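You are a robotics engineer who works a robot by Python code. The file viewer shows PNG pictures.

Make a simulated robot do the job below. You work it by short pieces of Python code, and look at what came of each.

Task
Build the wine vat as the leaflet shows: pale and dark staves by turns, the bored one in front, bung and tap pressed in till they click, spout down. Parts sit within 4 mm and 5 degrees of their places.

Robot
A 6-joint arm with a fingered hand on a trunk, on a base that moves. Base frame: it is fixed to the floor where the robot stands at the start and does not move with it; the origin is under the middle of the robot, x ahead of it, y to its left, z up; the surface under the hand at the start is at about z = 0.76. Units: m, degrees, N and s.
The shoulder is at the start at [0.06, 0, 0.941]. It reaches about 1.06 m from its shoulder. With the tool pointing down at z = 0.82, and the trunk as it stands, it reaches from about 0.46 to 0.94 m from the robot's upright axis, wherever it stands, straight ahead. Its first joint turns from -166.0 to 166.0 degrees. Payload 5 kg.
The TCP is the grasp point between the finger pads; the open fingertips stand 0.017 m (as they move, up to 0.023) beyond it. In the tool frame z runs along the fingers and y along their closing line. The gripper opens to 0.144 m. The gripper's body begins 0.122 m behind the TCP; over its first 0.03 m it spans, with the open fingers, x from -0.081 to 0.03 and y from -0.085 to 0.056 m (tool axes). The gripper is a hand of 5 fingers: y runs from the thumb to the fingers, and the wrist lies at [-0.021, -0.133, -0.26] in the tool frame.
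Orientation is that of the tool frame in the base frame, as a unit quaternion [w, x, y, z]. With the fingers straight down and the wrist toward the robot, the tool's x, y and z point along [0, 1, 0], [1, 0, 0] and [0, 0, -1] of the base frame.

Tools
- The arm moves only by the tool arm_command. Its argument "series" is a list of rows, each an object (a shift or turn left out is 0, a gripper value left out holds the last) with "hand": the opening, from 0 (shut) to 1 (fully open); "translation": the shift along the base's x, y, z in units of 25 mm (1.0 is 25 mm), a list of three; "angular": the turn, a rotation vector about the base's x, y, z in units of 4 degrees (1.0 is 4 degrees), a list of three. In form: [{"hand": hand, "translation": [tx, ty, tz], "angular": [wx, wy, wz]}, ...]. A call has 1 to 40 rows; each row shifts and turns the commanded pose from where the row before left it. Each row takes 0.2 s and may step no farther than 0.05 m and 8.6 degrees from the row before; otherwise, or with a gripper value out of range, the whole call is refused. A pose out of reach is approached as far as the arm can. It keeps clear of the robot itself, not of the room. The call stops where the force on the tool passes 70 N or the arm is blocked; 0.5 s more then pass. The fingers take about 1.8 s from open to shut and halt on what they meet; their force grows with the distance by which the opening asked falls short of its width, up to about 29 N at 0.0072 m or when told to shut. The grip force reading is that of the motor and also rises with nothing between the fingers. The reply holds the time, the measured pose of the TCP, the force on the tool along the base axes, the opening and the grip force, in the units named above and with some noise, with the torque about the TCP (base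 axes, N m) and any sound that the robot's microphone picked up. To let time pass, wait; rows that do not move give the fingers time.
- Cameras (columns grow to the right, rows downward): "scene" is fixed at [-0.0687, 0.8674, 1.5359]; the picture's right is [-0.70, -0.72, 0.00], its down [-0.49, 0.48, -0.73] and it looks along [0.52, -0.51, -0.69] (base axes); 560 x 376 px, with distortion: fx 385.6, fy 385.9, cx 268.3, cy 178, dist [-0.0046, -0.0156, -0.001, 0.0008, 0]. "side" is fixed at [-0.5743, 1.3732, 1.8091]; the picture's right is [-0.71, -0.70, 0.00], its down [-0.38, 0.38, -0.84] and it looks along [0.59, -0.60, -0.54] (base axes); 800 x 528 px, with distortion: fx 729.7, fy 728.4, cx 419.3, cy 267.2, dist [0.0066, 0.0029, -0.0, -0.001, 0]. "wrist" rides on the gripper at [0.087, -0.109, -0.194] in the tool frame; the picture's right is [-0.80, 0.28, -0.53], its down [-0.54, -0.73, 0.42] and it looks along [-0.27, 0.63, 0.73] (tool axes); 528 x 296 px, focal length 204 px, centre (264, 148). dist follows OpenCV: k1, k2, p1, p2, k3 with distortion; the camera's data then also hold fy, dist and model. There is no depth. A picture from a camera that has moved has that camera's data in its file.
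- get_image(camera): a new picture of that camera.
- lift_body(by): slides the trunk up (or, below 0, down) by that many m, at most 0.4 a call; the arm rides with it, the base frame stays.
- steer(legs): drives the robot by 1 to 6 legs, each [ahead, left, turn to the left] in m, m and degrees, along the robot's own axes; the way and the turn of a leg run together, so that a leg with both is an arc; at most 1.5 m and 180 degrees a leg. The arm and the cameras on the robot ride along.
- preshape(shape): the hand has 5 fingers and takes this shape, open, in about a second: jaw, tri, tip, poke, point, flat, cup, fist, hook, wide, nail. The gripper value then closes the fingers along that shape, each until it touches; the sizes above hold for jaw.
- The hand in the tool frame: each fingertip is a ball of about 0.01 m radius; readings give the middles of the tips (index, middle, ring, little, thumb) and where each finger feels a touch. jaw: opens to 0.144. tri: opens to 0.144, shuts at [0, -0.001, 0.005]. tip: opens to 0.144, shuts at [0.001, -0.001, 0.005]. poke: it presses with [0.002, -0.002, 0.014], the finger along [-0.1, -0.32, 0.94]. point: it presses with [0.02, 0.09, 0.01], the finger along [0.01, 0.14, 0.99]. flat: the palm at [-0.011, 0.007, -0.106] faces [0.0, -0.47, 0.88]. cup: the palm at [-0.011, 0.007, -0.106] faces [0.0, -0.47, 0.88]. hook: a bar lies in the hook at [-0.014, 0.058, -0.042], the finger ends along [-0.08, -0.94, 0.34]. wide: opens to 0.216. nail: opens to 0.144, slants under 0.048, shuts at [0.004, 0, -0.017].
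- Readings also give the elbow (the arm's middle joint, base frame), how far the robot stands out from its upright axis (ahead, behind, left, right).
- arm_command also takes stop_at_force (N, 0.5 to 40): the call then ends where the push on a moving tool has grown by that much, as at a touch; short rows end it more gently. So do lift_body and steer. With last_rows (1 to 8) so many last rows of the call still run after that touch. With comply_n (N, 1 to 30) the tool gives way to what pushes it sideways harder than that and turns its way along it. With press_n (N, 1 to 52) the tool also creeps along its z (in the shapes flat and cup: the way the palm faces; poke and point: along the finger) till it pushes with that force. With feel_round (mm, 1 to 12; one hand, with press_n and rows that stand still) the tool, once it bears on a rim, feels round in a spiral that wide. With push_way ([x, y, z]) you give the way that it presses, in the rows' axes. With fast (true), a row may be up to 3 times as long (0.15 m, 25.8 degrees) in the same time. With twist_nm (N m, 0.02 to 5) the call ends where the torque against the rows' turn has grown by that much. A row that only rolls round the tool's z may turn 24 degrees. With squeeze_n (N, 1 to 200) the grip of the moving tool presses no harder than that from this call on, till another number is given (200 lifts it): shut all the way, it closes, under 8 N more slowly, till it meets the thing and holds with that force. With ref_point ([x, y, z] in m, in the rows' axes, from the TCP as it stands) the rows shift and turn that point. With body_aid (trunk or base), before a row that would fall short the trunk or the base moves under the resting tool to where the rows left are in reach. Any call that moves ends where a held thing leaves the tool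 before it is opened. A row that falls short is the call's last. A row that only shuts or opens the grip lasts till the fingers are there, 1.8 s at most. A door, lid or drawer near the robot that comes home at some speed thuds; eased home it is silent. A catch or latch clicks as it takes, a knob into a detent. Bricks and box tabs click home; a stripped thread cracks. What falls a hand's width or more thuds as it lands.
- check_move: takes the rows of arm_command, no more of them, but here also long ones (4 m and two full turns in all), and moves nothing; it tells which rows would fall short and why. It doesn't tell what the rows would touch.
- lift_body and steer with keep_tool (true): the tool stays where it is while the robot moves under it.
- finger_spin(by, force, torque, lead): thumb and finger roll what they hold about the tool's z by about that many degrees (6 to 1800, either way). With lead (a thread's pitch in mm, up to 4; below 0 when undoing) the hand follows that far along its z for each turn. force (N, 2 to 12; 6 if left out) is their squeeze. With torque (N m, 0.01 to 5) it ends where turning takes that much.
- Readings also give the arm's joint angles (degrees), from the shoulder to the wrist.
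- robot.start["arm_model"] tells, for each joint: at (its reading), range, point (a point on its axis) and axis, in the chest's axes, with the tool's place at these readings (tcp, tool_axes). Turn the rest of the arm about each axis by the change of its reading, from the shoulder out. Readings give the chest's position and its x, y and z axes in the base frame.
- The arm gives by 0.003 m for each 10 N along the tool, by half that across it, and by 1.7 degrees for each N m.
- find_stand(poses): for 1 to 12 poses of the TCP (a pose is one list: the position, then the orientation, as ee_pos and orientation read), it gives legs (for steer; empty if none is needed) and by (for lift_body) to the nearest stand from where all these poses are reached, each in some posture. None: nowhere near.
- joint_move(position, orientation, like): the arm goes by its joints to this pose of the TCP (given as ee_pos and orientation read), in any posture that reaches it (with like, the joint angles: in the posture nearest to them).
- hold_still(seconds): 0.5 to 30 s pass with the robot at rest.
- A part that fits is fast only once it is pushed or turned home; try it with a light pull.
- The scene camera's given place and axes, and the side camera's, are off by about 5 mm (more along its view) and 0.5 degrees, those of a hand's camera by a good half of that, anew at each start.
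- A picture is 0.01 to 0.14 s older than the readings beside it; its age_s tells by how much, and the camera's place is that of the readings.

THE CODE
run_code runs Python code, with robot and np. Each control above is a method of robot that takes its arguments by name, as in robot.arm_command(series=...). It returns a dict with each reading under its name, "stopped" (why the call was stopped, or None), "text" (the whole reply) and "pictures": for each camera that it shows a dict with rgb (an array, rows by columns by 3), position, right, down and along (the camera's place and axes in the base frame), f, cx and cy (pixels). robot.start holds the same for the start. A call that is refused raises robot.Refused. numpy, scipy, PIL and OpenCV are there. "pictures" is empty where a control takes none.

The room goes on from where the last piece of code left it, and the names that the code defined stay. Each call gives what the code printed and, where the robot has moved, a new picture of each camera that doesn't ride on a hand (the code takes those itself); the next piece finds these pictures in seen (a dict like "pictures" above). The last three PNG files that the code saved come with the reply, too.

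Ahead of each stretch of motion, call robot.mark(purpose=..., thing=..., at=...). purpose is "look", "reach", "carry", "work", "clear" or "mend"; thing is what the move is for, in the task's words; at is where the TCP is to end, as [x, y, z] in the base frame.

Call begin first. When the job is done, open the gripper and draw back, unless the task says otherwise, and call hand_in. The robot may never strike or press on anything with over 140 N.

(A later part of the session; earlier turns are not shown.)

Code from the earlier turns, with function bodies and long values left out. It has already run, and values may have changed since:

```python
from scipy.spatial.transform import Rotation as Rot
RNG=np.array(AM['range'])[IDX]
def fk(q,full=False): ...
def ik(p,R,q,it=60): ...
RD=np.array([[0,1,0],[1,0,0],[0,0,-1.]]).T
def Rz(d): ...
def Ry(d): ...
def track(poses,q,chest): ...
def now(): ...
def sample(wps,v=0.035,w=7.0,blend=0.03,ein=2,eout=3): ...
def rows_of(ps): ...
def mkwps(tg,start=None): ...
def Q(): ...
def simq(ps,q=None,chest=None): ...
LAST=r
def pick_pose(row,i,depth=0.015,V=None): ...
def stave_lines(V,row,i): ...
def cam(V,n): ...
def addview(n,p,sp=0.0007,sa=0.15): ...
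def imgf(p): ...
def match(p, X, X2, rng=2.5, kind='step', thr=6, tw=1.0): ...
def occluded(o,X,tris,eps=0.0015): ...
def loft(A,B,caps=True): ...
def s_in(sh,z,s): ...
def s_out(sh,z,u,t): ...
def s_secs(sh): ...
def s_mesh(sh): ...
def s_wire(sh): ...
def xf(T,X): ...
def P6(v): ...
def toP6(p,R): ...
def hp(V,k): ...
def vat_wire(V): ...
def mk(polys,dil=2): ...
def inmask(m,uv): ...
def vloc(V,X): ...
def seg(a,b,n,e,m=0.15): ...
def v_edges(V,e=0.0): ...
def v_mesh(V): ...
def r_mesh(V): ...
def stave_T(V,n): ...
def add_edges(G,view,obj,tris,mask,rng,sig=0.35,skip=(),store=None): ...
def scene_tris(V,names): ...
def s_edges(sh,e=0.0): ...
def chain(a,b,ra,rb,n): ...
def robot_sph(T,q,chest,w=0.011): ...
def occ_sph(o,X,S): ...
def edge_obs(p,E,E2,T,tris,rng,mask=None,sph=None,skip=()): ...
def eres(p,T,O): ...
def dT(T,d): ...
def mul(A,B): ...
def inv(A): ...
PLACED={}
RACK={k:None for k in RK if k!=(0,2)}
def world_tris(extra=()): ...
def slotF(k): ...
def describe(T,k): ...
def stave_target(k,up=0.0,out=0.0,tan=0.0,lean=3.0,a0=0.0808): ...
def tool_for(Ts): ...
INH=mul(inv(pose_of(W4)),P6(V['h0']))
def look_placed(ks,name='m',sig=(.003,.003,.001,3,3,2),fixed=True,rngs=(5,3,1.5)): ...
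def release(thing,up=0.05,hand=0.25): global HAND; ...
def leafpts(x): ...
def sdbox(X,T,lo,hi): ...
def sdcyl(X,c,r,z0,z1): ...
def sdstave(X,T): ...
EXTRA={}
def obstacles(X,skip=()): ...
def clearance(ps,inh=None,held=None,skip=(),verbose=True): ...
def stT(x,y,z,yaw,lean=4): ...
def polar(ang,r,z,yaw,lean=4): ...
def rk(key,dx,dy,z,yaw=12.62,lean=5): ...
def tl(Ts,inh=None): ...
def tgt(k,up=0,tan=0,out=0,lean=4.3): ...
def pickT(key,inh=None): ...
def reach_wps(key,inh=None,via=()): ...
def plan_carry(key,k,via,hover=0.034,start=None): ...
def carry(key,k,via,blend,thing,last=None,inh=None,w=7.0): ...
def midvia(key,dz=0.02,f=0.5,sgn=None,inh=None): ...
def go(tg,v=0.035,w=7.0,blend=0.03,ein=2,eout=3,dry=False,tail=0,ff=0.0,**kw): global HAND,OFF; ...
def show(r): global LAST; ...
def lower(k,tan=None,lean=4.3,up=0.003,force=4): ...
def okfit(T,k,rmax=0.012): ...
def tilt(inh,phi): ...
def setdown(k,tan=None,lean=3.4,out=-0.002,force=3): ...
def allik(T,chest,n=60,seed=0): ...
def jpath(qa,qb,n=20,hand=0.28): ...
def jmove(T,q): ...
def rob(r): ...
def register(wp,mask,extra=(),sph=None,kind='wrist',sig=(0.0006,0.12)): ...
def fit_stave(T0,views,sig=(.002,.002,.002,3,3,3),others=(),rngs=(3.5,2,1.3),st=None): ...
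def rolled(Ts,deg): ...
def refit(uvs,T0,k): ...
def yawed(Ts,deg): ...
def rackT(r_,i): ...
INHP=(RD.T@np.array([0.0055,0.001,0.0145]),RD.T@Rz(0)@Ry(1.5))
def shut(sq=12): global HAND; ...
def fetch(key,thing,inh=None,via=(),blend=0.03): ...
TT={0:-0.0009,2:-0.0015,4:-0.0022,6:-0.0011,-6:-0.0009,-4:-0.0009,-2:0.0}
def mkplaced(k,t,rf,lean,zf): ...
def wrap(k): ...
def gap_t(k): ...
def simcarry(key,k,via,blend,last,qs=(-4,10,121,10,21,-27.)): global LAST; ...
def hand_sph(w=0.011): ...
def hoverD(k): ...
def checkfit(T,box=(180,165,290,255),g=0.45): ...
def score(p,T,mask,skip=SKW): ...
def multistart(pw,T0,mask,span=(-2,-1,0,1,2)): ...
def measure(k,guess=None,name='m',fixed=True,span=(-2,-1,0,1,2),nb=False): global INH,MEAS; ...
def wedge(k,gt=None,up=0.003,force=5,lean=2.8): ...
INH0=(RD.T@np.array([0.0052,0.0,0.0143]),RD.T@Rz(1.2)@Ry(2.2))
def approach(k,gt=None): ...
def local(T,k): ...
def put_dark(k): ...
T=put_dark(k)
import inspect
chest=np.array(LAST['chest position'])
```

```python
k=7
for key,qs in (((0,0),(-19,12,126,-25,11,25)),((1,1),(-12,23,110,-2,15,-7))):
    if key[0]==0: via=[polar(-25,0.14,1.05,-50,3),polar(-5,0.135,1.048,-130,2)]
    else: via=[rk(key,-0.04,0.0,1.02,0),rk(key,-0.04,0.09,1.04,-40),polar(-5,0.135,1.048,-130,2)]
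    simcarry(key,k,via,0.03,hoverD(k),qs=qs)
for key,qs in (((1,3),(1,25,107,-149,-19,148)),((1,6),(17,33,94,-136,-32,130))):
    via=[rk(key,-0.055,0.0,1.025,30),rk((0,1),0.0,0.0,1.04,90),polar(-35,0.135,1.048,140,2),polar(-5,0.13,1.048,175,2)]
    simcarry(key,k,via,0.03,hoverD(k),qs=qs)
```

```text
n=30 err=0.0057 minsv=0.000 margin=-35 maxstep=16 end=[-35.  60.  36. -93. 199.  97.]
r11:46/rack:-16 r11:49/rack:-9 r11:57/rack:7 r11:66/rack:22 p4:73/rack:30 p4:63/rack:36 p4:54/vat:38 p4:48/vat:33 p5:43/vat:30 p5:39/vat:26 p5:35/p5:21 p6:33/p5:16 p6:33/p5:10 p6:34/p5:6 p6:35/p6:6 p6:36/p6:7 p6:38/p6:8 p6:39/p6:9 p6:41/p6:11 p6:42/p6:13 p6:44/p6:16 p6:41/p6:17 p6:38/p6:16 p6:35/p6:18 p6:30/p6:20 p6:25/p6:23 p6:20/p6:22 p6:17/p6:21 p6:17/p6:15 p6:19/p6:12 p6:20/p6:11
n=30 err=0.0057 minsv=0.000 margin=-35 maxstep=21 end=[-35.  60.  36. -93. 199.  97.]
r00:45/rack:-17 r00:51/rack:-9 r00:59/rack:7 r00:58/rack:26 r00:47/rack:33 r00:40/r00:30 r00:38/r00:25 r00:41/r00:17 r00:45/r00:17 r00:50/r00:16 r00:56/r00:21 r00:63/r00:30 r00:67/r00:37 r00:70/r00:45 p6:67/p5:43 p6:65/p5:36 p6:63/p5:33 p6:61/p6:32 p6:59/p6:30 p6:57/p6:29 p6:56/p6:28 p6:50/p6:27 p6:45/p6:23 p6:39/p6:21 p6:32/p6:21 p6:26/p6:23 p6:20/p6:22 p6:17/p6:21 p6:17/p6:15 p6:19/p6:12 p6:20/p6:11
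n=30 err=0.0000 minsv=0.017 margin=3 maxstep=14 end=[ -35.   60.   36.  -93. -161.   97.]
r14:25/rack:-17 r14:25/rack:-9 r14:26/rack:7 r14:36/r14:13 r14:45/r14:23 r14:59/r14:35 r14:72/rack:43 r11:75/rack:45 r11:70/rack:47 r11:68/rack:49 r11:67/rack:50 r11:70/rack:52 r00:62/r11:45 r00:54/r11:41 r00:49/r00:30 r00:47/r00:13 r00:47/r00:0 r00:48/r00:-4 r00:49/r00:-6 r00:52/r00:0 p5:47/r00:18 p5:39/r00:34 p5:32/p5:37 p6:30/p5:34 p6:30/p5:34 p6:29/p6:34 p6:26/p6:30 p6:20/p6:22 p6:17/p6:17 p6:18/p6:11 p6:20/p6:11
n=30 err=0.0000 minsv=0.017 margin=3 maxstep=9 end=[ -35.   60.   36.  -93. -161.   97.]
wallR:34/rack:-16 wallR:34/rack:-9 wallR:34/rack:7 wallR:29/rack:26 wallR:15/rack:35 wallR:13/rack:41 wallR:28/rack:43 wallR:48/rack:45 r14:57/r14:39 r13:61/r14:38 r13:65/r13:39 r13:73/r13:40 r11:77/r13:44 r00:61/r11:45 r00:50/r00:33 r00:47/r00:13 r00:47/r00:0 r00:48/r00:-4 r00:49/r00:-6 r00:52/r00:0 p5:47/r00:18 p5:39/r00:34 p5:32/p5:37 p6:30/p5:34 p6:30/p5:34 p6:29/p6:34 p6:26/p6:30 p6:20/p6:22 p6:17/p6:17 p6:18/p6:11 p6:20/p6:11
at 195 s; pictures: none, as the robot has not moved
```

```python
for cz in (1.0,1.05,1.10,1.16,1.18):
    ch=np.array([0.0012,0.0017,cz]);s=''
    for kk,q0 in ((7,(-35,53,55,-116,-134,73)),(-5,(-50,53,56,-59,137,116)),(1,(-42,-9,144,-20,10,18))):
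        for Ts in (tgt(kk,0,0,0,2.7),tgt(kk,0.037,0,0.017,1.5),tgt(kk,0.043,0,0.026,2.0),tgt(kk,0.036,0,0.02,3.0)):
            Tt=tl(Ts);q,e,_=ik(Tt[0]-ch,Tt[1],q0,200);s+=' %d/%d%s'%(q[2],q[4],'!' if e>1e-3 else '')
        s+=' |'
    print(cz,s)
print(toP6(RD@INH0[0]*1e3,RD@INH0[1]),toP6(RD@INHP[0]*1e3,RD@INHP[1]),toP6(RD@INH[0]*1e3,RD@INH[1]))
print(robot.start['arm_model'])
print(LAST['text'])
```

```text
1.0  -13/0! -19/-13! -26/-5! -20/-14! | -10/249! -19/254! -21/254! -18/254! | 164/-6 163/0 163/1 162/1 |
1.05  -10/3 -20/-1! -20/0! -19/-15! | -8/259 -17/250! -20/250! -15/249! | 169/-15 169/-9 169/-7 168/-7 |
1.1  -5/-45 -18/-6! -22/-19! -18/-11 | -2/229 -16/266! -15/246! -13/259! | 173/-25 174/-18 174/-16 173/-17 |
1.16  0/-58 -15/-36 -18/7 -10/-44 | 1/215 -13/239 -16/247 -8/230 | 177/-38 179/-31 179/-29 178/-29 |
1.18  0/-61 -13/-42 -16/-38 -9/-49 | 2/212 -11/232 -14/237 -7/225 | 178/-42 180/-35 181/-33 179/-33 |
[ 5.2  0.  14.3  1.2  2.2 -0. ] [ 5.5  1.  14.5  0.   1.5  0. ] [ 4.8113 -1.9527 10.9859  1.8422  3.2559  0.1905]
{'at': [4.17, -17.03, 0.0, 110.6, -12.17, 57.88, -20.93], 'range': [[-164.0, 164.0], [-84.0, 118.0], [0.0, 0.0], [2.0, 147.0], [-164.0, 164.0], [-164.0, 164.0], [-172.0, 172.0]], 'point': [[0.0597, -0.0003, -0.1714], [0.0596, -0.0004, 0.0003], [0.0286, 0.0019, 0.1017], [-0.0065, 0.0043, 0.3499], [0.1266, -0.0054, 0.3809], [0.4043, -0.0256, 0.3636], [0.4465, -0.0256, 0.3077]], 'axis': [[0.0004, 0.0004, -1.0], [0.0727, 0.9974, 0.0004], [0.0, 0.0, 0.0], [0.0727, 0.9974, 0.0004], [0.9954, -0.0725, -0.0619], [0.5481, 0.8089, -0.2128], [0.6021, 0.0003, -0.7984]], 'slides': [False, False, False, False, False, False, False], 'tcp': [0.5378, -0.0042, 0.1034], 'tool_axes': [[0.0, 1.0, 0.0004], [1.0, 0.0, 0.0004], [0.0004, 0.0004, -1.0]]}
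clock: 194.7
ee_pos: [0.4377, 0.2702, 1.04]
orientation: [0.009, 0.031, 0.999, 0.01]
contact_force: [0.2, 0.5, 1.0]
ft_torque: [-0.01, 0.03, 0.01]
gripper_width: 0.0369
finger_force: 0.1
shape: tip
fingertips: [[0.0002, 0.028, 0.0066], [-0.0116, -0.006, -0.0676], [-0.0357, -0.0106, -0.0774], [-0.0508, -0.0119, -0.0881], [0.0, -0.0289, 0.0037]]
joint angles: [-18.5, 2.3, 0.0, 124.3, -115.4, -56.5, 94.3]
elbow: [0.1094, 0.0181, 1.5107]
joints allow a turn about the tool's z of: [40.0, -170.0]
trunk travel left (down, up): [-0.569, 0.021]
robot x, y, heading: [-0.0006, -0.0022, -0.2]
stands out: [0.526, 0.319, 0.335, 0.319]
chest position: [0.0012, 0.0017, 1.1597]
chest axes: [[1.0, 0.0, -0.0006], [0.0, 1.0, -0.0009], [0.0006, 0.0009, 1.0]]
at 195 s; pictures: none, as the robot has not moved
```

```python
import builtins,types
used=set()
for nm,f in list(globals().items()):
    if isinstance(f,types.FunctionType):
        def names(c):
            s=set(c.co_names)
            for x in c.co_consts:
                if isinstance(x,types.CodeType): s|=names(x)
            return s
        used|={n for n in names(f.__code__) if n in globals() and not isinstance(globals()[n],(types.FunctionType,types.ModuleType))}
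print(sorted(used))
```

```text
['AX', 'DA', 'EXTRA', 'F', 'HAND', 'I3', 'IDX', 'INH', 'INH0', 'INHP', 'LAST', 'LF', 'LOG', 'MEAS', 'MP', 'MR', 'M_FI', 'M_OPEN', 'M_TH', 'OFF', 'PLACED', 'PT', 'RACK', 'RD', 'RLEAN', 'RM', 'RNG', 'Rot', 'SE', 'SE2', 'SKF', 'SKW', 'SM', 'SPTS', 'SWIRE', 'T', 'T0R', 'T0p', 'TAN', 'TT', 'V', 'VC', 'VE', 'VE2', 'VM', 'VW', 'VY', 'Xs', 'ZF', 'q0', 'robot', 'v', 'x']
at 195 s; pictures: none, as the robot has not moved
```

```python
q0=np.array([4.17,-17.03,110.6,-12.17,57.88,-20.93])
print(fk(Q())[0]+chest, LAST['ee_pos'], np.degrees(Rot.from_matrix(fk(Q())[1]@now()[1].T).as_rotvec()))
def scan():
  for cz in (1.0,1.05,1.10,1.16,1.18):
    ch=np.array([0.0012,0.0017,cz]);s=''
    for kk,qq in ((7,(-35,53,55,-116,-134,73)),(-5,(-50,53,56,-59,137,116)),(1,(-42,-9,144,-20,10,18))):
        for Ts in (tgt(kk,0,0,0,2.7),tgt(kk,0.037,0,0.017,1.5),tgt(kk,0.043,0,0.026,2.0),tgt(kk,0.036,0,0.02,3.0)):
            Tt=tl(Ts);q,e,_=ik(Tt[0]-ch,Tt[1],qq,200);s+=' %d/%d%s'%(q[2],q[4],'!' if e>1e-3 else '')
        s+=' |'
    print(cz,s)
scan()
```

```text
[0.4373 0.27   1.0413] [0.4377, 0.2702, 1.04] [ 0.1611 -0.0356 -0.1106]
1.0  43/-167! 35/-167! 33/-166! 36/-167! | 43/170! 34/170! 32/170! 35/170! | 131/41 130/47 130/49 128/48 |
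1.05  44/-164 37/-167! 35/-167! 38/-167! | 46/179 37/170! 34/170! 38/170! | 136/31 136/38 136/40 134/40 |
1.1  50/-146 37/-174! 33/-171! 37/-180 | 51/150 39/170! 36/170! 41/179! | 140/22 141/28 141/31 139/30 |
1.16  54/-133 40/-155 36/-160 44/-147 | 55/136 41/160 37/168 45/151 | 144/9 146/16 146/18 144/18 |
1.18  55/-130 42/-149 38/-153 46/-142 | 56/132 43/153 39/158 47/146 | 145/5 147/12 147/14 146/13 |
at 195 s; pictures: none, as the robot has not moved
```

```python
def hoverB(k): return tgt(k,0.038,gap_t(k),0.021,2.8)
key=(1,3);k=7
v0=midvia(key,0.012,0.4,sgn=1)
ps=go(reach_wps(key,via=v0),blend=0.04,dry=True);clearance(ps)
via=[rk(key,-0.044,0.0,1.024,20),rk((1,1),-0.044,0.0,1.035,50,4),rk((1,0),-0.046,0.02,1.042,90,4),polar(-12,0.135,1.044,165,3.5)]
bl=[0.012,0.02,0.03,0.04,0.03]
simcarry(key,k,via,bl,hoverB(k),qs=(1,25,107,-149,-19,148))
```

```text
n=16 err=0.0000 minsv=0.042 margin=10 maxstep=9 end=[   1.   25.  107. -149.  -19.  148.]
p3:25 p4:27 p4:24 p4:31 p4:52 r00:72 r00:69 r00:69 r11:76 r11:66 r11:65 r13:60 r13:51 r13:24 r13:10 r13:9 r13:8
n=31 err=0.0000 minsv=0.031 margin=12 maxstep=12 end=[ -35.   57.   43. -104. -150.   87.]
r14:25/rack:-17 r14:25/rack:-10 r14:25/rack:6 r14:36/r14:14 r14:50/r14:29 r11:70/rack:43 r11:53/r11:45 r11:44/r11:34 r11:45/r11:21 r11:47/r11:13 r11:50/r11:11 r00:52/r11:9 r00:52/r11:8 r00:53/r11:8 r00:54/r00:15 r00:55/r00:16 r00:57/r00:17 r00:58/r00:20 r00:61/r00:26 p6:65/r00:32 p6:59/r00:39 p6:53/r00:47 p6:48/r00:56 p6:43/p5:55 p6:38/p5:49 p6:33/p5:44 p6:26/p6:37 p6:17/p6:27 p6:10/p6:15 p6:10/p6:10 p6:13/p6:6 p6:14/p6:6
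at 195 s; pictures: none, as the robot has not moved
```

```python
via=[rk(key,-0.048,0.0,1.024,20),rk((1,1),-0.051,0.0,1.035,50,4),rk((1,0),-0.051,0.02,1.042,90,4),polar(-12,0.138,1.044,165,3.5)]
simcarry(key,k,via,bl,hoverB(k),qs=(1,25,107,-149,-19,148))
fetch(key,'dark stave',via=v0,blend=0.04)
T=carry(key,k,via,bl,'dark stave',last=hoverB(k))
```

```text
n=31 err=0.0000 minsv=0.031 margin=12 maxstep=12 end=[ -35.   57.   43. -104. -150.   87.]
r14:25/rack:-17 r14:25/rack:-10 r14:25/rack:6 r14:36/r14:14 r14:49/r14:30 r14:72/rack:43 r11:57/rack:45 r11:48/r11:41 r11:48/r11:28 r11:50/r11:20 r11:53/r11:18 r00:50/r00:11 r00:49/r00:8 r00:50/r00:9 r00:52/r00:10 r00:53/r00:11 r00:55/r00:13 r00:56/r00:17 r00:60/r00:23 r00:64/r00:30 p6:59/r00:38 p6:53/r00:46 p6:48/r00:56 p6:44/p5:57 p6:40/p5:51 p6:34/p5:46 p6:28/p6:40 p6:19/p6:29 p6:10/p6:16 p6:10/p6:11 p6:13/p6:6 p6:14/p6:6
t=199.0  ee_pos=[0.6847, 0.0421, 0.9515] contact=[0.3, -0.1, 0.3] ft_torq=[0.01, 0.0, -0.01] gripper=0.0382 finger_=0.0 joint a=[0.5, 24.5, 0.0, 107.2, -150.4, -19.8, 150.3]
   off target mm [-1.1  2.7  1.9] deg [-0.21  0.22  0.09]
t=201.1  ee_pos=[0.6846, 0.0421, 0.9512] contact=[0.4, -0.6, -0.4] ft_torq=[0.0, 0.0, -0.01] gripper=0.0074 finger_=12.3 joint a=[0.5, 24.5, 0.0, 107.3, -150.4, -19.8, 150.3]
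   mean force: [-0.08, -0.33, 0.01] | touch: [[0.0015, 0.0043, 0.005], -, -, -, [-0.0001, -0.0077, 0.0038]]
t=208.5  ee_pos=[0.5352, 0.3695, 1.0282] contact=[-1.1, 1.1, -1.0] ft_torq=[-0.01, 0.0, -0.01] gripper=0.0084 finger_=12.4 joint a=[-34.9, 56.7, 0.0, 42.9, -102.8, -151.0, 87.8]
   touch: [[0.0008, 0.0039, 0.0047], -, -, -, [-0.0005, -0.0068, 0.0042]]
   off target mm [ 1.3 -2.1  1.1] deg [-0.31  0.08  0.14]
k=7 top(r,t,z)=(95.1,-1.2,1040.5) foot=(105.6,1.5,841.3) r@24=104.4 yaw 1.7 lean 3.0 roll 0.9 [(90, 0.24), (69, 0.18), (65, 0.3)] corr [ 0.   0.4 -0.2] [ 0.07 -0.01 -0.07] score 75 65
   in hand [ 5.6 -2.  12.8  2.8  2.5  0.6]
at 208 s; pictures: scene, side, m.png
```

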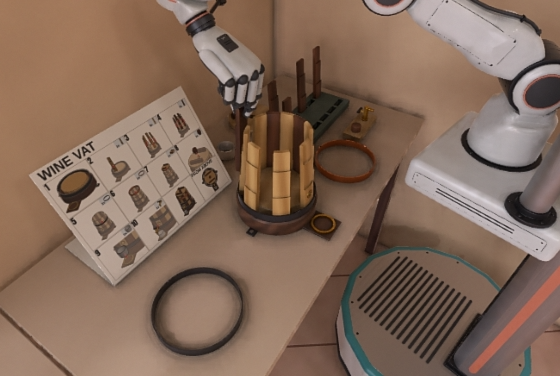

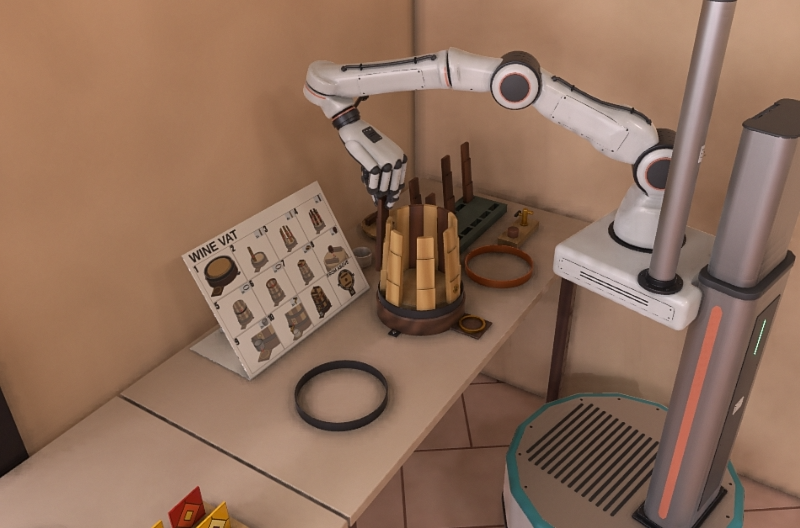

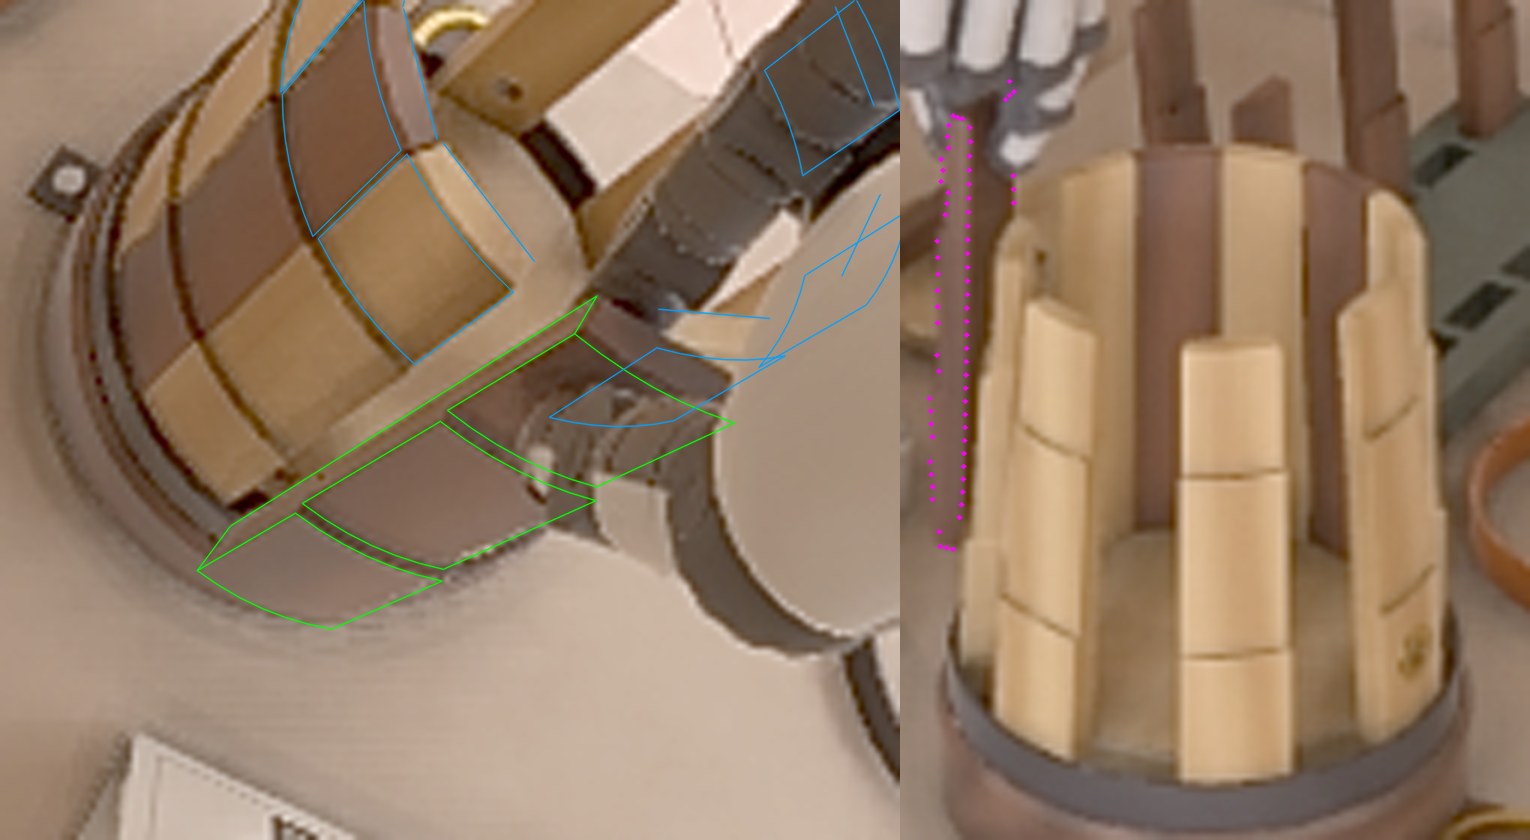

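```python
def approach(k,gt=None):
    gt=gap_t(k) if gt is None else gt
    go([tool_for(tgt(k,0.035,gt,0.015,2.1)),tool_for(tgt(k,0.031,gt,0.007,1.8))],v=0.007,w=1.5,ein=1,eout=1,blend=0.004,stop_at_force=3,ff=0.5)
    return measure(k,span=(-1,0,1),nb=True,name='m0')
T=put_dark(k)
```

```text
t=209.6  ee_pos=[0.524, 0.3658, 1.0201] contact=[-0.1, 0.3, 0.3] ft_torq=[0.01, 0.02, 0.02] gripper=0.0084 finger_=12.4 joint a=[-34.4, 54.3, 0.0, 48.6, -106.3, -144.6, 83.0]
   touch: [[0.0011, 0.0039, 0.005], -, -, -, [0.0009, -0.0061, 0.0036]]
   off target mm [ 0.3  1.1 -1.1] deg [ 0.01 -0.14 -0.28]
k=7 top(r,t,z)=(83.9,-0.8,1033.7) foot=(90.3,-0.5,834.3) r@24=89.6 yaw 1.9 lean 1.8 roll 0.2 [(88, 0.32), (56, 0.33), (52, 0.29)] corr [-0.5 -0.2 -0.5] [ 0.01  0.02 -0.03] score 81 79
   in hand [ 5.3 -1.6 13.2  4.9  2.4  0.7]
   nb k=6 top(r,t,z)=(74.1,-1.8,1004.6) foot=(83.3,-1.2,805.3) r@24=82.3 yaw -0.2 lean 2.7 roll 0.2 [(73, 0.36), (56, 0.11), (57, 0.2)]
   nb k=-6 top(r,t,z)=(67.3,-1.0,1003.7) foot=(82.9,-0.0,804.9) r@24=81.1 yaw -0.3 lean 4.5 roll 0.3 [(14, 0.19), (84, 0.61), (81, 0.55)]
t=212.0 STOP:stopped in row 9: the force on the tool changed by as much as was aske ee_pos=[0.5139, 0.3635, 0.9919] contact=[0.3, 0.2, -0.2] ft_torq=[-0.01, 0.0, 0.03] gripper=0.0083 finger_=12.1 joint a=[-34.3, 52.4, 0.0, 55.9, -114.5, -132.7, 74.2]
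   touch: [[0.0015, 0.0034, 0.0052], -, -, -, [0.0005, -0.007, 0.0043]]
   off target mm [ 0.3 -2.3  2.8] deg [-0.05  0.35  0.26]
k=7 top(r,t,z)=(73.3,-0.3,1003.6) foot=(84.0,0.8,804.4) r@24=82.8 yaw 1.1 lean 3.1 roll 0.4 [(56, 0.27), (17, 0.39), (11, 0.4)] corr [ 0.5  0.4 -0.5] [ 0.07 -0.1  -0.07] score 65 64
   in hand [ 5.5 -1.4 13.4  5.9  3.1  1.2]
   nb k=6 top(r,t,z)=(74.0,-1.6,1004.3) foot=(83.6,-1.0,805.0) r@24=82.5 yaw -0.2 lean 2.8 roll 0.1 [(69, 0.16), (30, 0.16), (31, 0.14)]
   nb k=-6 top(r,t,z)=(73.8,-0.8,1004.0) foot=(82.6,2.5,804.8) r@24=81.6 yaw -1.3 lean 2.6 roll 0.9 [(23, 0.28), (97, 0.48), (87, 0.51)]
at 212 s; pictures: scene, side, m0.png, m.png
```

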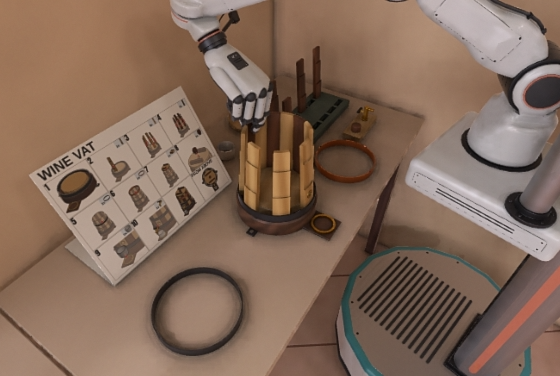

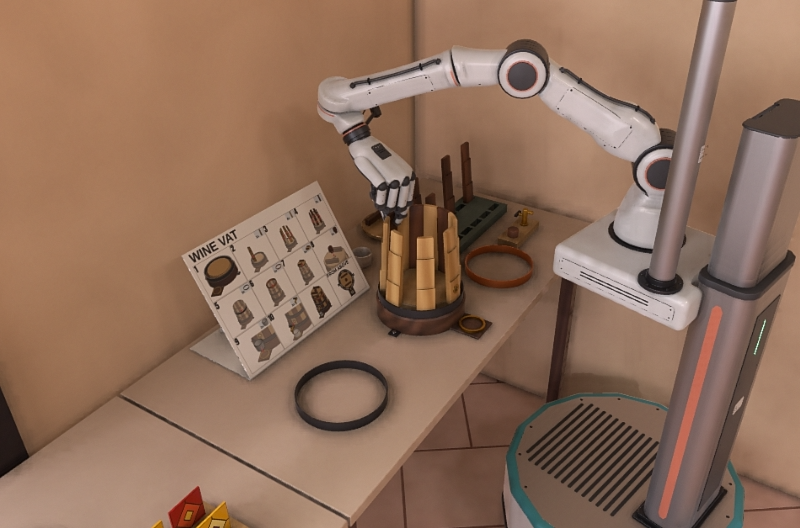

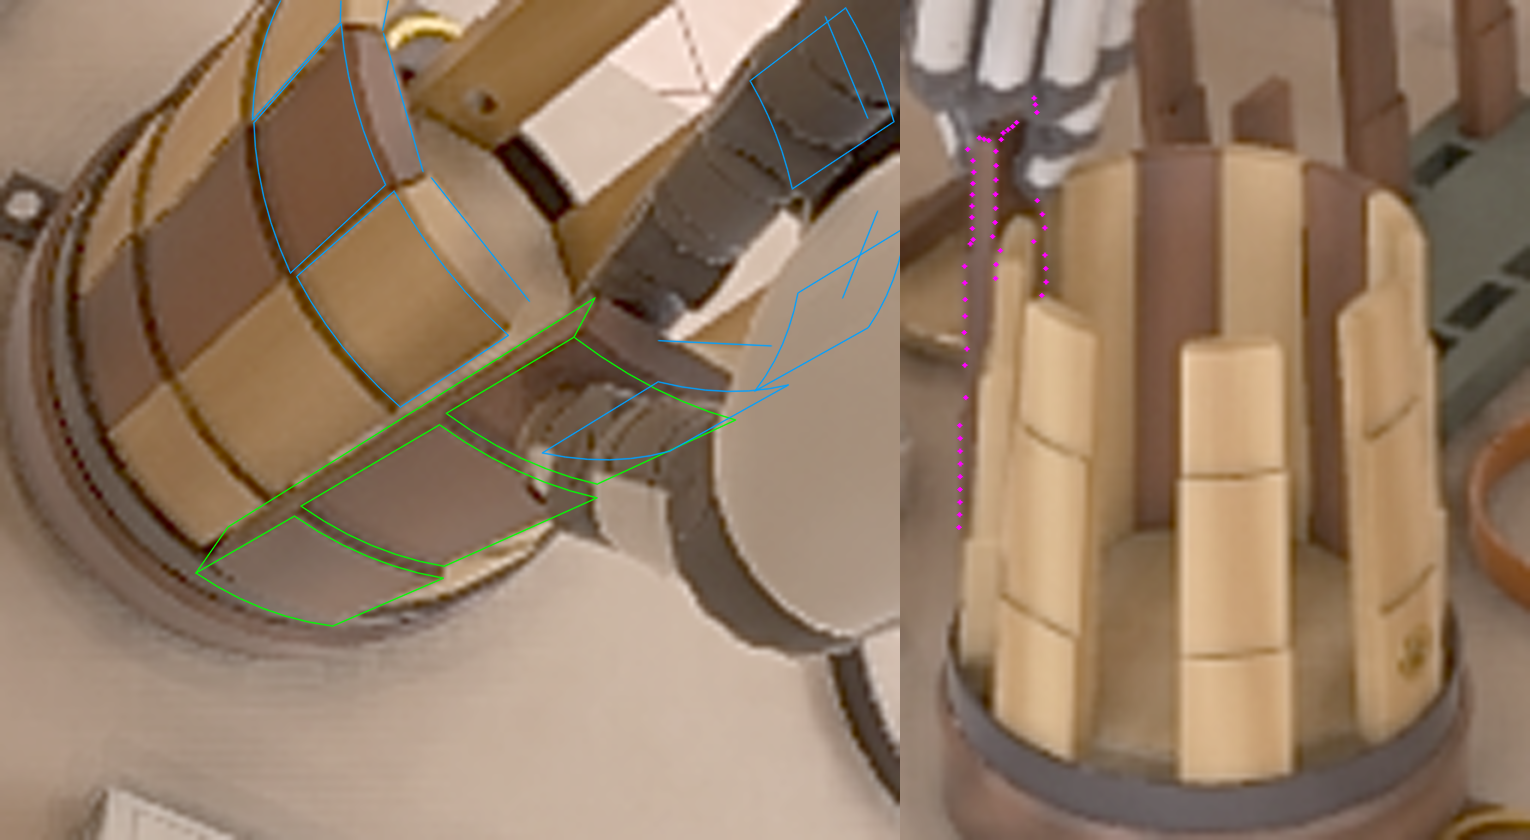

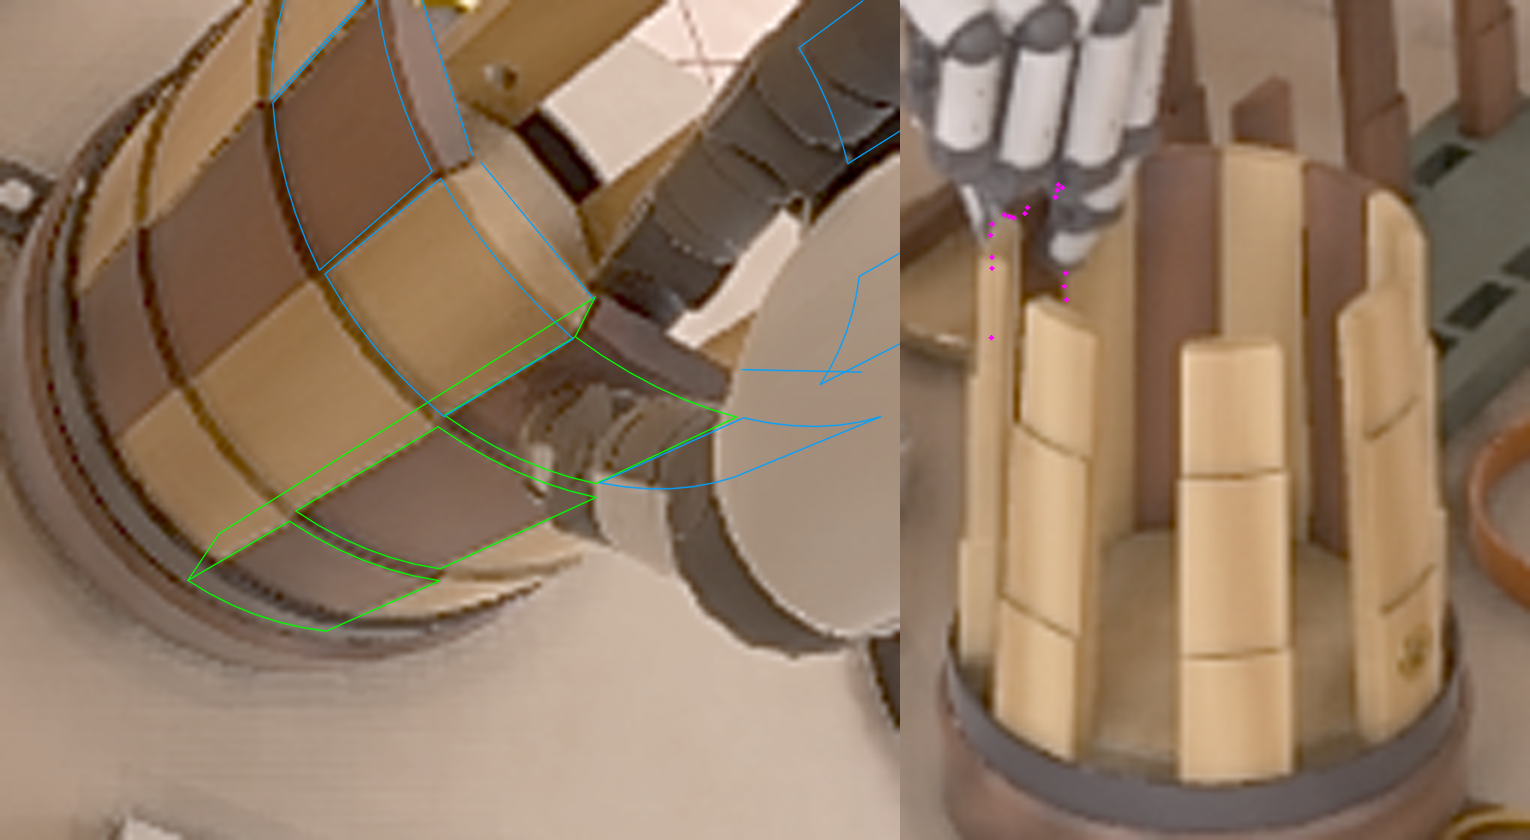

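```python
release('dark stave'); PLACED[7]=T
look_placed([7,6,-6,-4],sig=(.002,.002,.001,1.5,1.5,1),rngs=(2.5,1.5))
```

```text
t=214.5  ee_pos=[0.5144, 0.3635, 1.039] contact=[-0.2, -0.8, -0.6] ft_torq=[-0.01, 0.0, 0.02] gripper=0.0343 finger_=0.0 joint a=[-34.3, 50.1, 0.0, 53.1, -107.5, -141.9, 82.2]
k=7 top(r,t,z)=(73.2,-0.7,1002.9) foot=(83.9,0.9,803.7) r@24=82.6 yaw 1.3 lean 3.1 roll 0.5 [(66, 0.29), (29, 0.72), (29, 0.26)]
k=6 top(r,t,z)=(73.7,-1.6,1003.6) foot=(83.5,-1.1,804.3) r@24=82.3 yaw -0.5 lean 2.8 roll 0.1 [(78, 0.13), (51, 0.5), (48, 0.13)]
k=-6 top(r,t,z)=(73.9,-1.2,1004.1) foot=(82.2,1.4,804.8) r@24=81.2 yaw -1.7 lean 2.4 roll 0.7 [(31, 0.3), (98, 0.56), (91, 0.51)]
k=-4 top(r,t,z)=(68.3,-1.2,1003.6) foot=(84.0,-1.9,804.7) r@24=82.2 yaw -1.0 lean 4.5 roll -0.3 [(26, 0.38), (103, 0.2), (114, 0.18)]
at 215 s; pictures: scene, side, m.png
```

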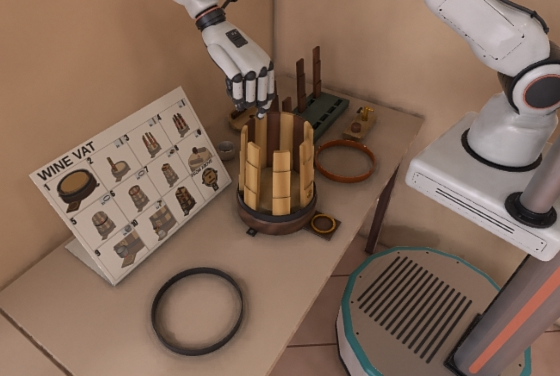

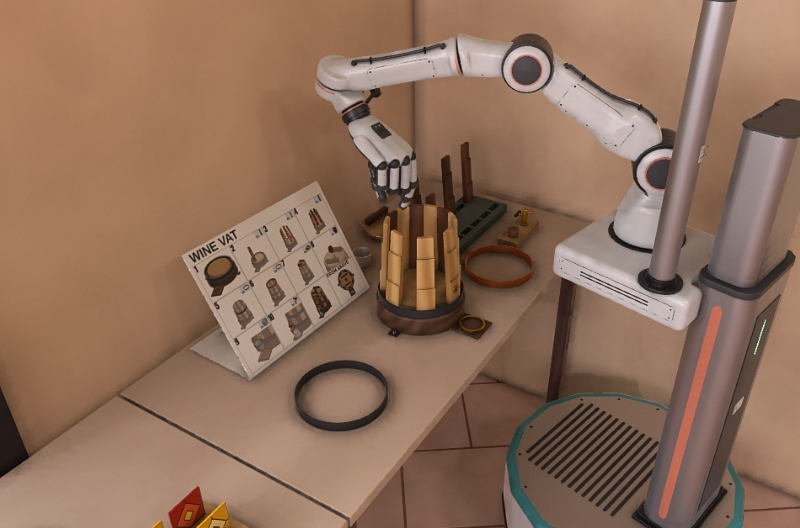

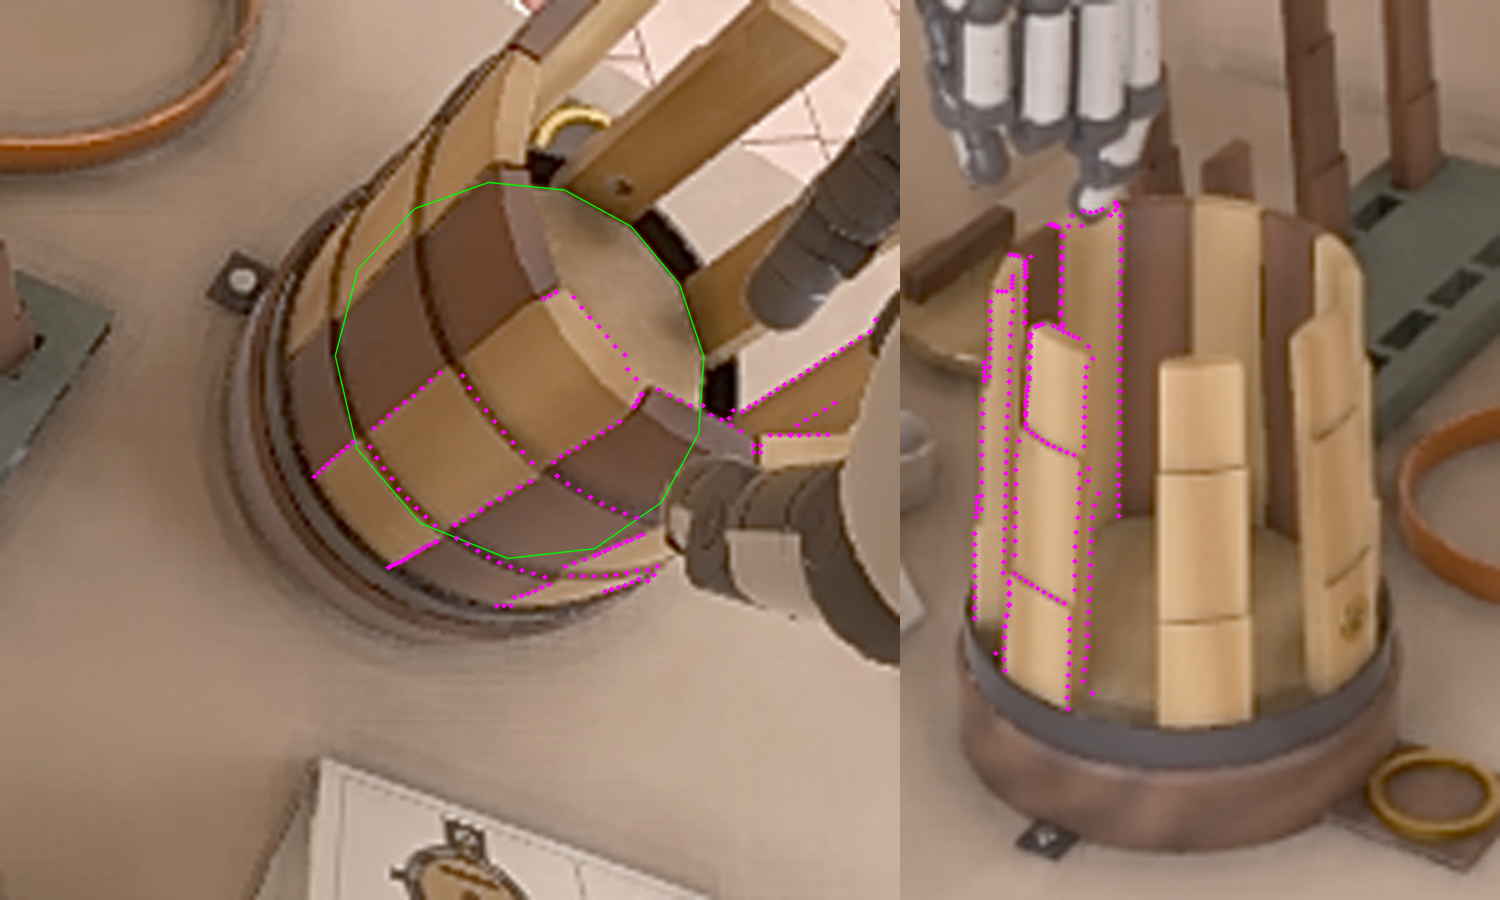

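```python
chest=np.array(LAST['chest position'])
for key,qs in (((0,0),(-19,12,126,-25,11,25)),((1,1),(-12,23,110,-2,15,-7))):
    p,R=pickT(key)
    for h in (0.085,0.12):
        pre=(p-R[:,2]*h,R); q=ik(pre[0]-chest,pre[1],qs,200)[0]; print(key,h,np.round(q)); jpath(Q(),q)
k=-5
key=(0,0)
via=[polar(-30,0.142,1.04,-10,4),polar(0,0.135,1.044,-45,4),polar(30,0.13,1.044,-80,4),polar(55,0.125,1.044,-105,4)]
simcarry(key,k,via,0.03,hoverB(k),qs=(-19,12,126,-25,11,25))
```

```text
(0, 0) 0.085 [-19.   4. 121. -16.  25.   8.]
p7:27 p-6:34 p-6:57 p-6:95 p-6:135 p-6:172 leaf:182 leaf:181 wall:158 wall:131 wall:108 wall:87 wall:72 wall:67 wall:74 wall:94 wall:118 r11:113 r00:80 r00:57
[[0.513, 0.363, 1.042], [0.487, 0.487, 1.094], [0.543, 0.561, 1.178], [0.647, 0.545, 1.235], [0.73, 0.446, 1.225], [0.729, 0.312, 1.153], [0.623, 0.206, 1.06]]
(0, 0) 0.12 [-19.   2. 119. -16.  31.   5.]
p7:27 p-6:36 p-6:64 p-6:105 p-6:148 wall:178 wall:189 wall:175 wall:144 wall:117 wall:96 wall:74 wall:60 wall:57 wall:66 wall:87 wall:114 r11:142 r00:113 r00:90
[[0.513, 0.363, 1.042], [0.491, 0.492, 1.102], [0.554, 0.566, 1.196], [0.662, 0.543, 1.262], [0.744, 0.437, 1.258], [0.737, 0.301, 1.186], [0.626, 0.202, 1.095]]
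(1, 1) 0.085 [-12.  16. 106.  -6.  28.  -9.]
p7:27 p-6:35 p-4:61 p-6:105 p-6:150 wall:157 leaf:158 wall:127 wall:90 wall:57 wall:31 wall:5 wall:-10 wall:-14 wall:-5 wall:16 wall:41 wall:74 r11:75 r11:57
[[0.513, 0.363, 1.042], [0.506, 0.493, 1.094], [0.595, 0.561, 1.186], [0.73, 0.52, 1.247], [0.828, 0.392, 1.232], [0.824, 0.245, 1.15], [0.716, 0.158, 1.057]]
(1, 1) 0.12 [-12.  14. 103.  -7.  34. -10.]
p7:27 p-6:36 p-4:66 p-6:113 wall:153 wall:158 wall:157 wall:118 wall:80 wall:48 wall:22 wall:-2 wall:-17 wall:-19 wall:-9 wall:13 wall:39 wall:72 r11:108 r11:90
[[0.513, 0.363, 1.042], [0.51, 0.497, 1.1], [0.604, 0.563, 1.2], [0.74, 0.517, 1.269], [0.836, 0.383, 1.26], [0.829, 0.237, 1.181], [0.718, 0.156, 1.091]]
n=23 err=0.0000 minsv=0.021 margin=7 maxstep=19 end=[-51.  56.  45. -73. 153. 102.]
r11:46/rack:-16 r11:49/rack:-10 r11:56/rack:6 r11:72/rack:26 p4:58/vat:36 p4:41/vat:19 p5:31/p5:9 p5:23/p5:6 p6:23/p6:5 p6:23/p6:0 p6:23/p6:-1 p6:26/p7:-2 p7:30/p7:-2 p7:32/p7:0 p-6:33/p-6:6 p-6:37/p-6:12 p-6:34/p-6:16 p-6:32/p-6:19 p-6:30/p-6:22 p-6:26/p-6:29 p-6:20/vat:29 p-6:15/vat:22 p-6:14/p-6:11 p-6:15/p-6:8
at 215 s; pictures: none, as the robot has not moved
```

```python
key=(0,0);p,R=pickT(key);pre=(p-R[:,2]*0.085,R); qpre=ik(pre[0]-chest,pre[1],(-19,12,126,-25,11,25),200)[0]
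for yaw,pp in ((60,(0.56,0.23,1.06)),(45,(0.56,0.22,1.06)),(80,(0.55,0.26,1.06))):
    M_=(np.array(pp),Rz(yaw)@Ry(3)@RD,0.28)
    mid=(np.array([0.535,0.31,1.056]),Rz((193+yaw)/2)@Ry(2)@RD,0.28)
    ps=go([mid,M_],dry=True,eout=1);clearance(ps)
    qm=track([(a[0],a[1]) for a in ps],Q(),chest)[-1][0]; jpath(qm,qpre)
via=[polar(-32,0.17,1.035,5,4),polar(-2,0.155,1.044,-40,4),polar(30,0.135,1.044,-80,4),polar(55,0.122,1.044,-105,4)]
simcarry(key,k,via,0.03,hoverB(k),qs=(-19,12,126,-25,11,25))
```

```text
n=20 err=0.0000 minsv=0.045 margin=23 maxstep=5 end=[ -14.   10.  111. -130.  -47.  121.]
p7:24 p7:25 p6:25 p6:27 p7:30 p6:30 p6:31 p6:31 p6:32 p6:34 p6:35 p6:36 p6:37 p5:40 p5:43 p5:48 p5:54 p5:61 p5:69 p5:78 r00:79
r00:79 r00:88 r00:100 p5:111 p5:123 p5:136 p5:149 r11:153 r11:151 r11:147 r11:141 r11:133 r11:124 r11:113 r11:103 r11:95 r00:87 r00:73 r00:62 r00:57
[[0.56, 0.23, 1.06], [0.607, 0.271, 1.091], [0.65, 0.275, 1.118], [0.678, 0.25, 1.126], [0.679, 0.214, 1.112], [0.649, 0.186, 1.08], [0.592, 0.181, 1.045]]
n=22 err=0.0000 minsv=0.045 margin=23 maxstep=7 end=[ -15.    6.  116. -139.  -37.  137.]
p7:24 p7:25 p6:25 p6:27 p7:29 p7:30 p6:30 p6:31 p6:32 p6:33 p6:34 p6:35 p6:36 p6:38 p6:41 p5:44 p5:49 p5:55 p5:63 p5:71 r00:79 r00:80 r00:80
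r00:80 r00:86 r00:96 r00:106 r00:117 r00:127 r00:135 r00:141 r11:141 r11:137 r11:131 r11:124 r11:116 r11:108 r11:100 r11:95 r00:82 r00:70 r00:61 r00:57
[[0.56, 0.22, 1.06], [0.6, 0.256, 1.088], [0.639, 0.259, 1.111], [0.664, 0.237, 1.118], [0.665, 0.205, 1.104], [0.639, 0.181, 1.076], [0.589, 0.18, 1.044]]
n=17 err=0.0000 minsv=0.045 margin=23 maxstep=5 end=[ -16.   15.  104. -124.  -61.  110.]
p7:24 p7:25 p6:26 p6:29 p6:30 p6:31 p6:32 p6:33 p6:34 p6:35 p6:36 p6:37 p6:39 p5:41 p5:44 p5:48 p5:52 p5:55
p5:55 p6:72 p5:86 p5:101 p5:118 leaf:132 leaf:131 leaf:134 leaf:140 wall:139 wall:136 wall:135 wall:137 r11:128 r11:114 r11:101 r11:92 r00:77 r00:63 r00:57
[[0.55, 0.26, 1.06], [0.601, 0.311, 1.095], [0.652, 0.318, 1.127], [0.688, 0.288, 1.139], [0.694, 0.241, 1.124], [0.662, 0.199, 1.088], [0.596, 0.183, 1.047]]
n=24 err=0.0000 minsv=0.023 margin=8 maxstep=15 end=[-51.  56.  45. -73. 153. 102.]
r11:46/rack:-16 r11:49/rack:-10 r11:56/rack:6 r11:69/rack:26 p4:65/rack:40 p5:53/vat:31 p5:45/p5:28 p5:41/p5:28 p6:41/p6:26 p6:41/p6:24 p6:40/p6:20 p6:40/p6:15 p6:42/p7:12 p7:43/p7:12 p-6:42/p7:11 p-6:42/p-6:15 p-6:44/p-6:19 p-6:39/p-6:22 p-6:35/p-6:23 p-6:31/p-6:23 p-6:25/p-6:28 p-6:18/vat:27 p-6:14/p-6:21 p-6:14/p-6:11 p-6:15/p-6:8
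at 215 s; pictures: none, as the robot has not moved
```

```python
yaw=60;M_=(np.array((0.56,0.23,1.06)),Rz(yaw)@Ry(3)@RD,0.28);mid=(np.array([0.535,0.31,1.056]),Rz((193+yaw)/2)@Ry(2)@RD,0.28)
robot.mark(purpose='reach',thing='dark stave',at=[float(x) for x in pickT(key)[0]])
r=go([mid,M_],eout=1)
r=jmove(pre,qpre)
print(Q(),qpre)
```

```text
t=219.0  ee_pos=[0.5582, 0.2306, 1.0624] contact=[-0.2, -0.6, 0.1] ft_torq=[0.02, -0.03, 0.01] gripper=0.0381 finger_=0.1 joint a=[-13.8, 9.5, 0.0, 110.8, -129.1, -48.3, 121.5]
   off target mm [-1.5  0.5  1.7] deg [0.41 0.35 0.11]
t=222.9  ee_pos=[0.5683, 0.1852, 1.0368] contact=[0.1, -0.2, -0.5] ft_torq=[-0.03, 0.04, -0.01] gripper=0.0381 finger_=0.0 joint a=[-19.2, 4.0, 0.0, 121.3, -16.3, 24.8, 8.2]
[-19.2   4.  121.3 -16.3  24.8   8.2] [-19.0745   4.2408 121.3787 -16.0865  24.7714   8.2642]
at 223 s; pictures: scene, side
```

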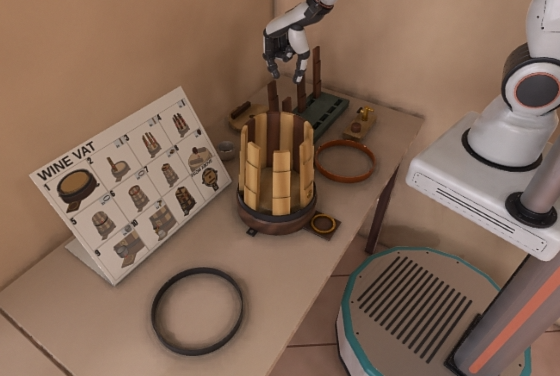

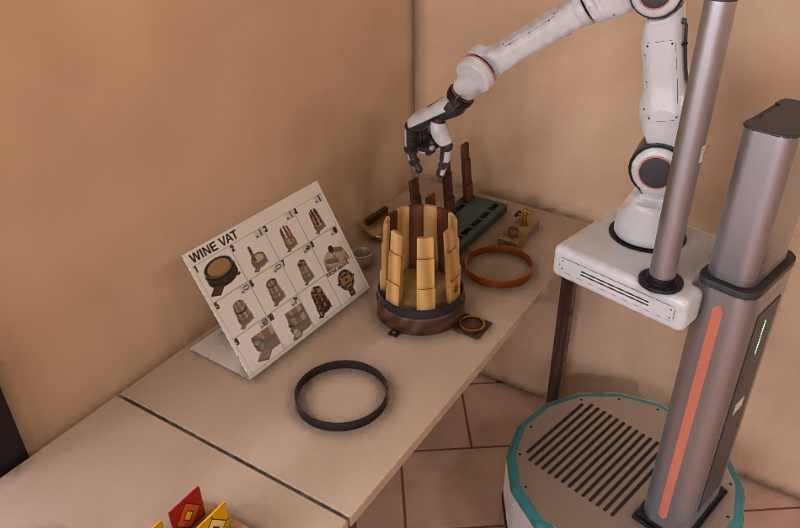

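```python
for kk in (-6,-4): 
    f_,t_=local(PLACED[kk],kk); print(kk,f_,t_)
TT[-6]=0.0; TT[-4]=-0.0012
fetch(key,'dark stave',blend=0.0)
T=carry(key,k,via,0.03,'dark stave',last=hoverB(k))
```

```text
-6 [0.0822 0.0014 0.8048] [ 0.0739 -0.0012  1.0041]
-4 [ 0.084  -0.0019  0.8047] [ 0.0683 -0.0012  1.0036]
t=225.2  ee_pos=[0.5643, 0.1864, 0.9491] contact=[0.2, -0.1, 0.2] ft_torq=[-0.03, 0.0, -0.02] gripper=0.0352 finger_=0.0 joint a=[-19.3, 12.3, 0.0, 125.6, -25.0, 11.1, 24.9]
   off target mm [-0.9  1.3 -1.3] deg [-0.03  0.24 -0.03]
t=226.9  ee_pos=[0.5644, 0.1864, 0.9492] contact=[-0.2, -0.4, -0.7] ft_torq=[0.02, -0.03, -0.07] gripper=0.0019 finger_=12.2 joint a=[-19.3, 12.3, 0.0, 125.6, -25.1, 11.2, 25.1]
   mean force: [0.15, 0.0, 0.18] | touch: [[0.0018, 0.0042, 0.0054], -, -, -, [-0.0001, -0.0076, 0.005]]
Traceback (most recent call last):
  File "code91", line 4, in <module>
    fetch(key,'dark stave',blend=0.0)
    ~~~~~^^^^^^^^^^^^^^^^^^^^^^^^^^^^
  File "code64", line 11, in fetch
    if not (0.003<r['gripper_width']<0.014 and r['finger_force']>6): raise RuntimeError('no grip')
                                                                     ^^^^^^^^^^^^^^^^^^^^^^^^^^^^^
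RuntimeError: no grip
at 227 s; pictures: scene, side
```

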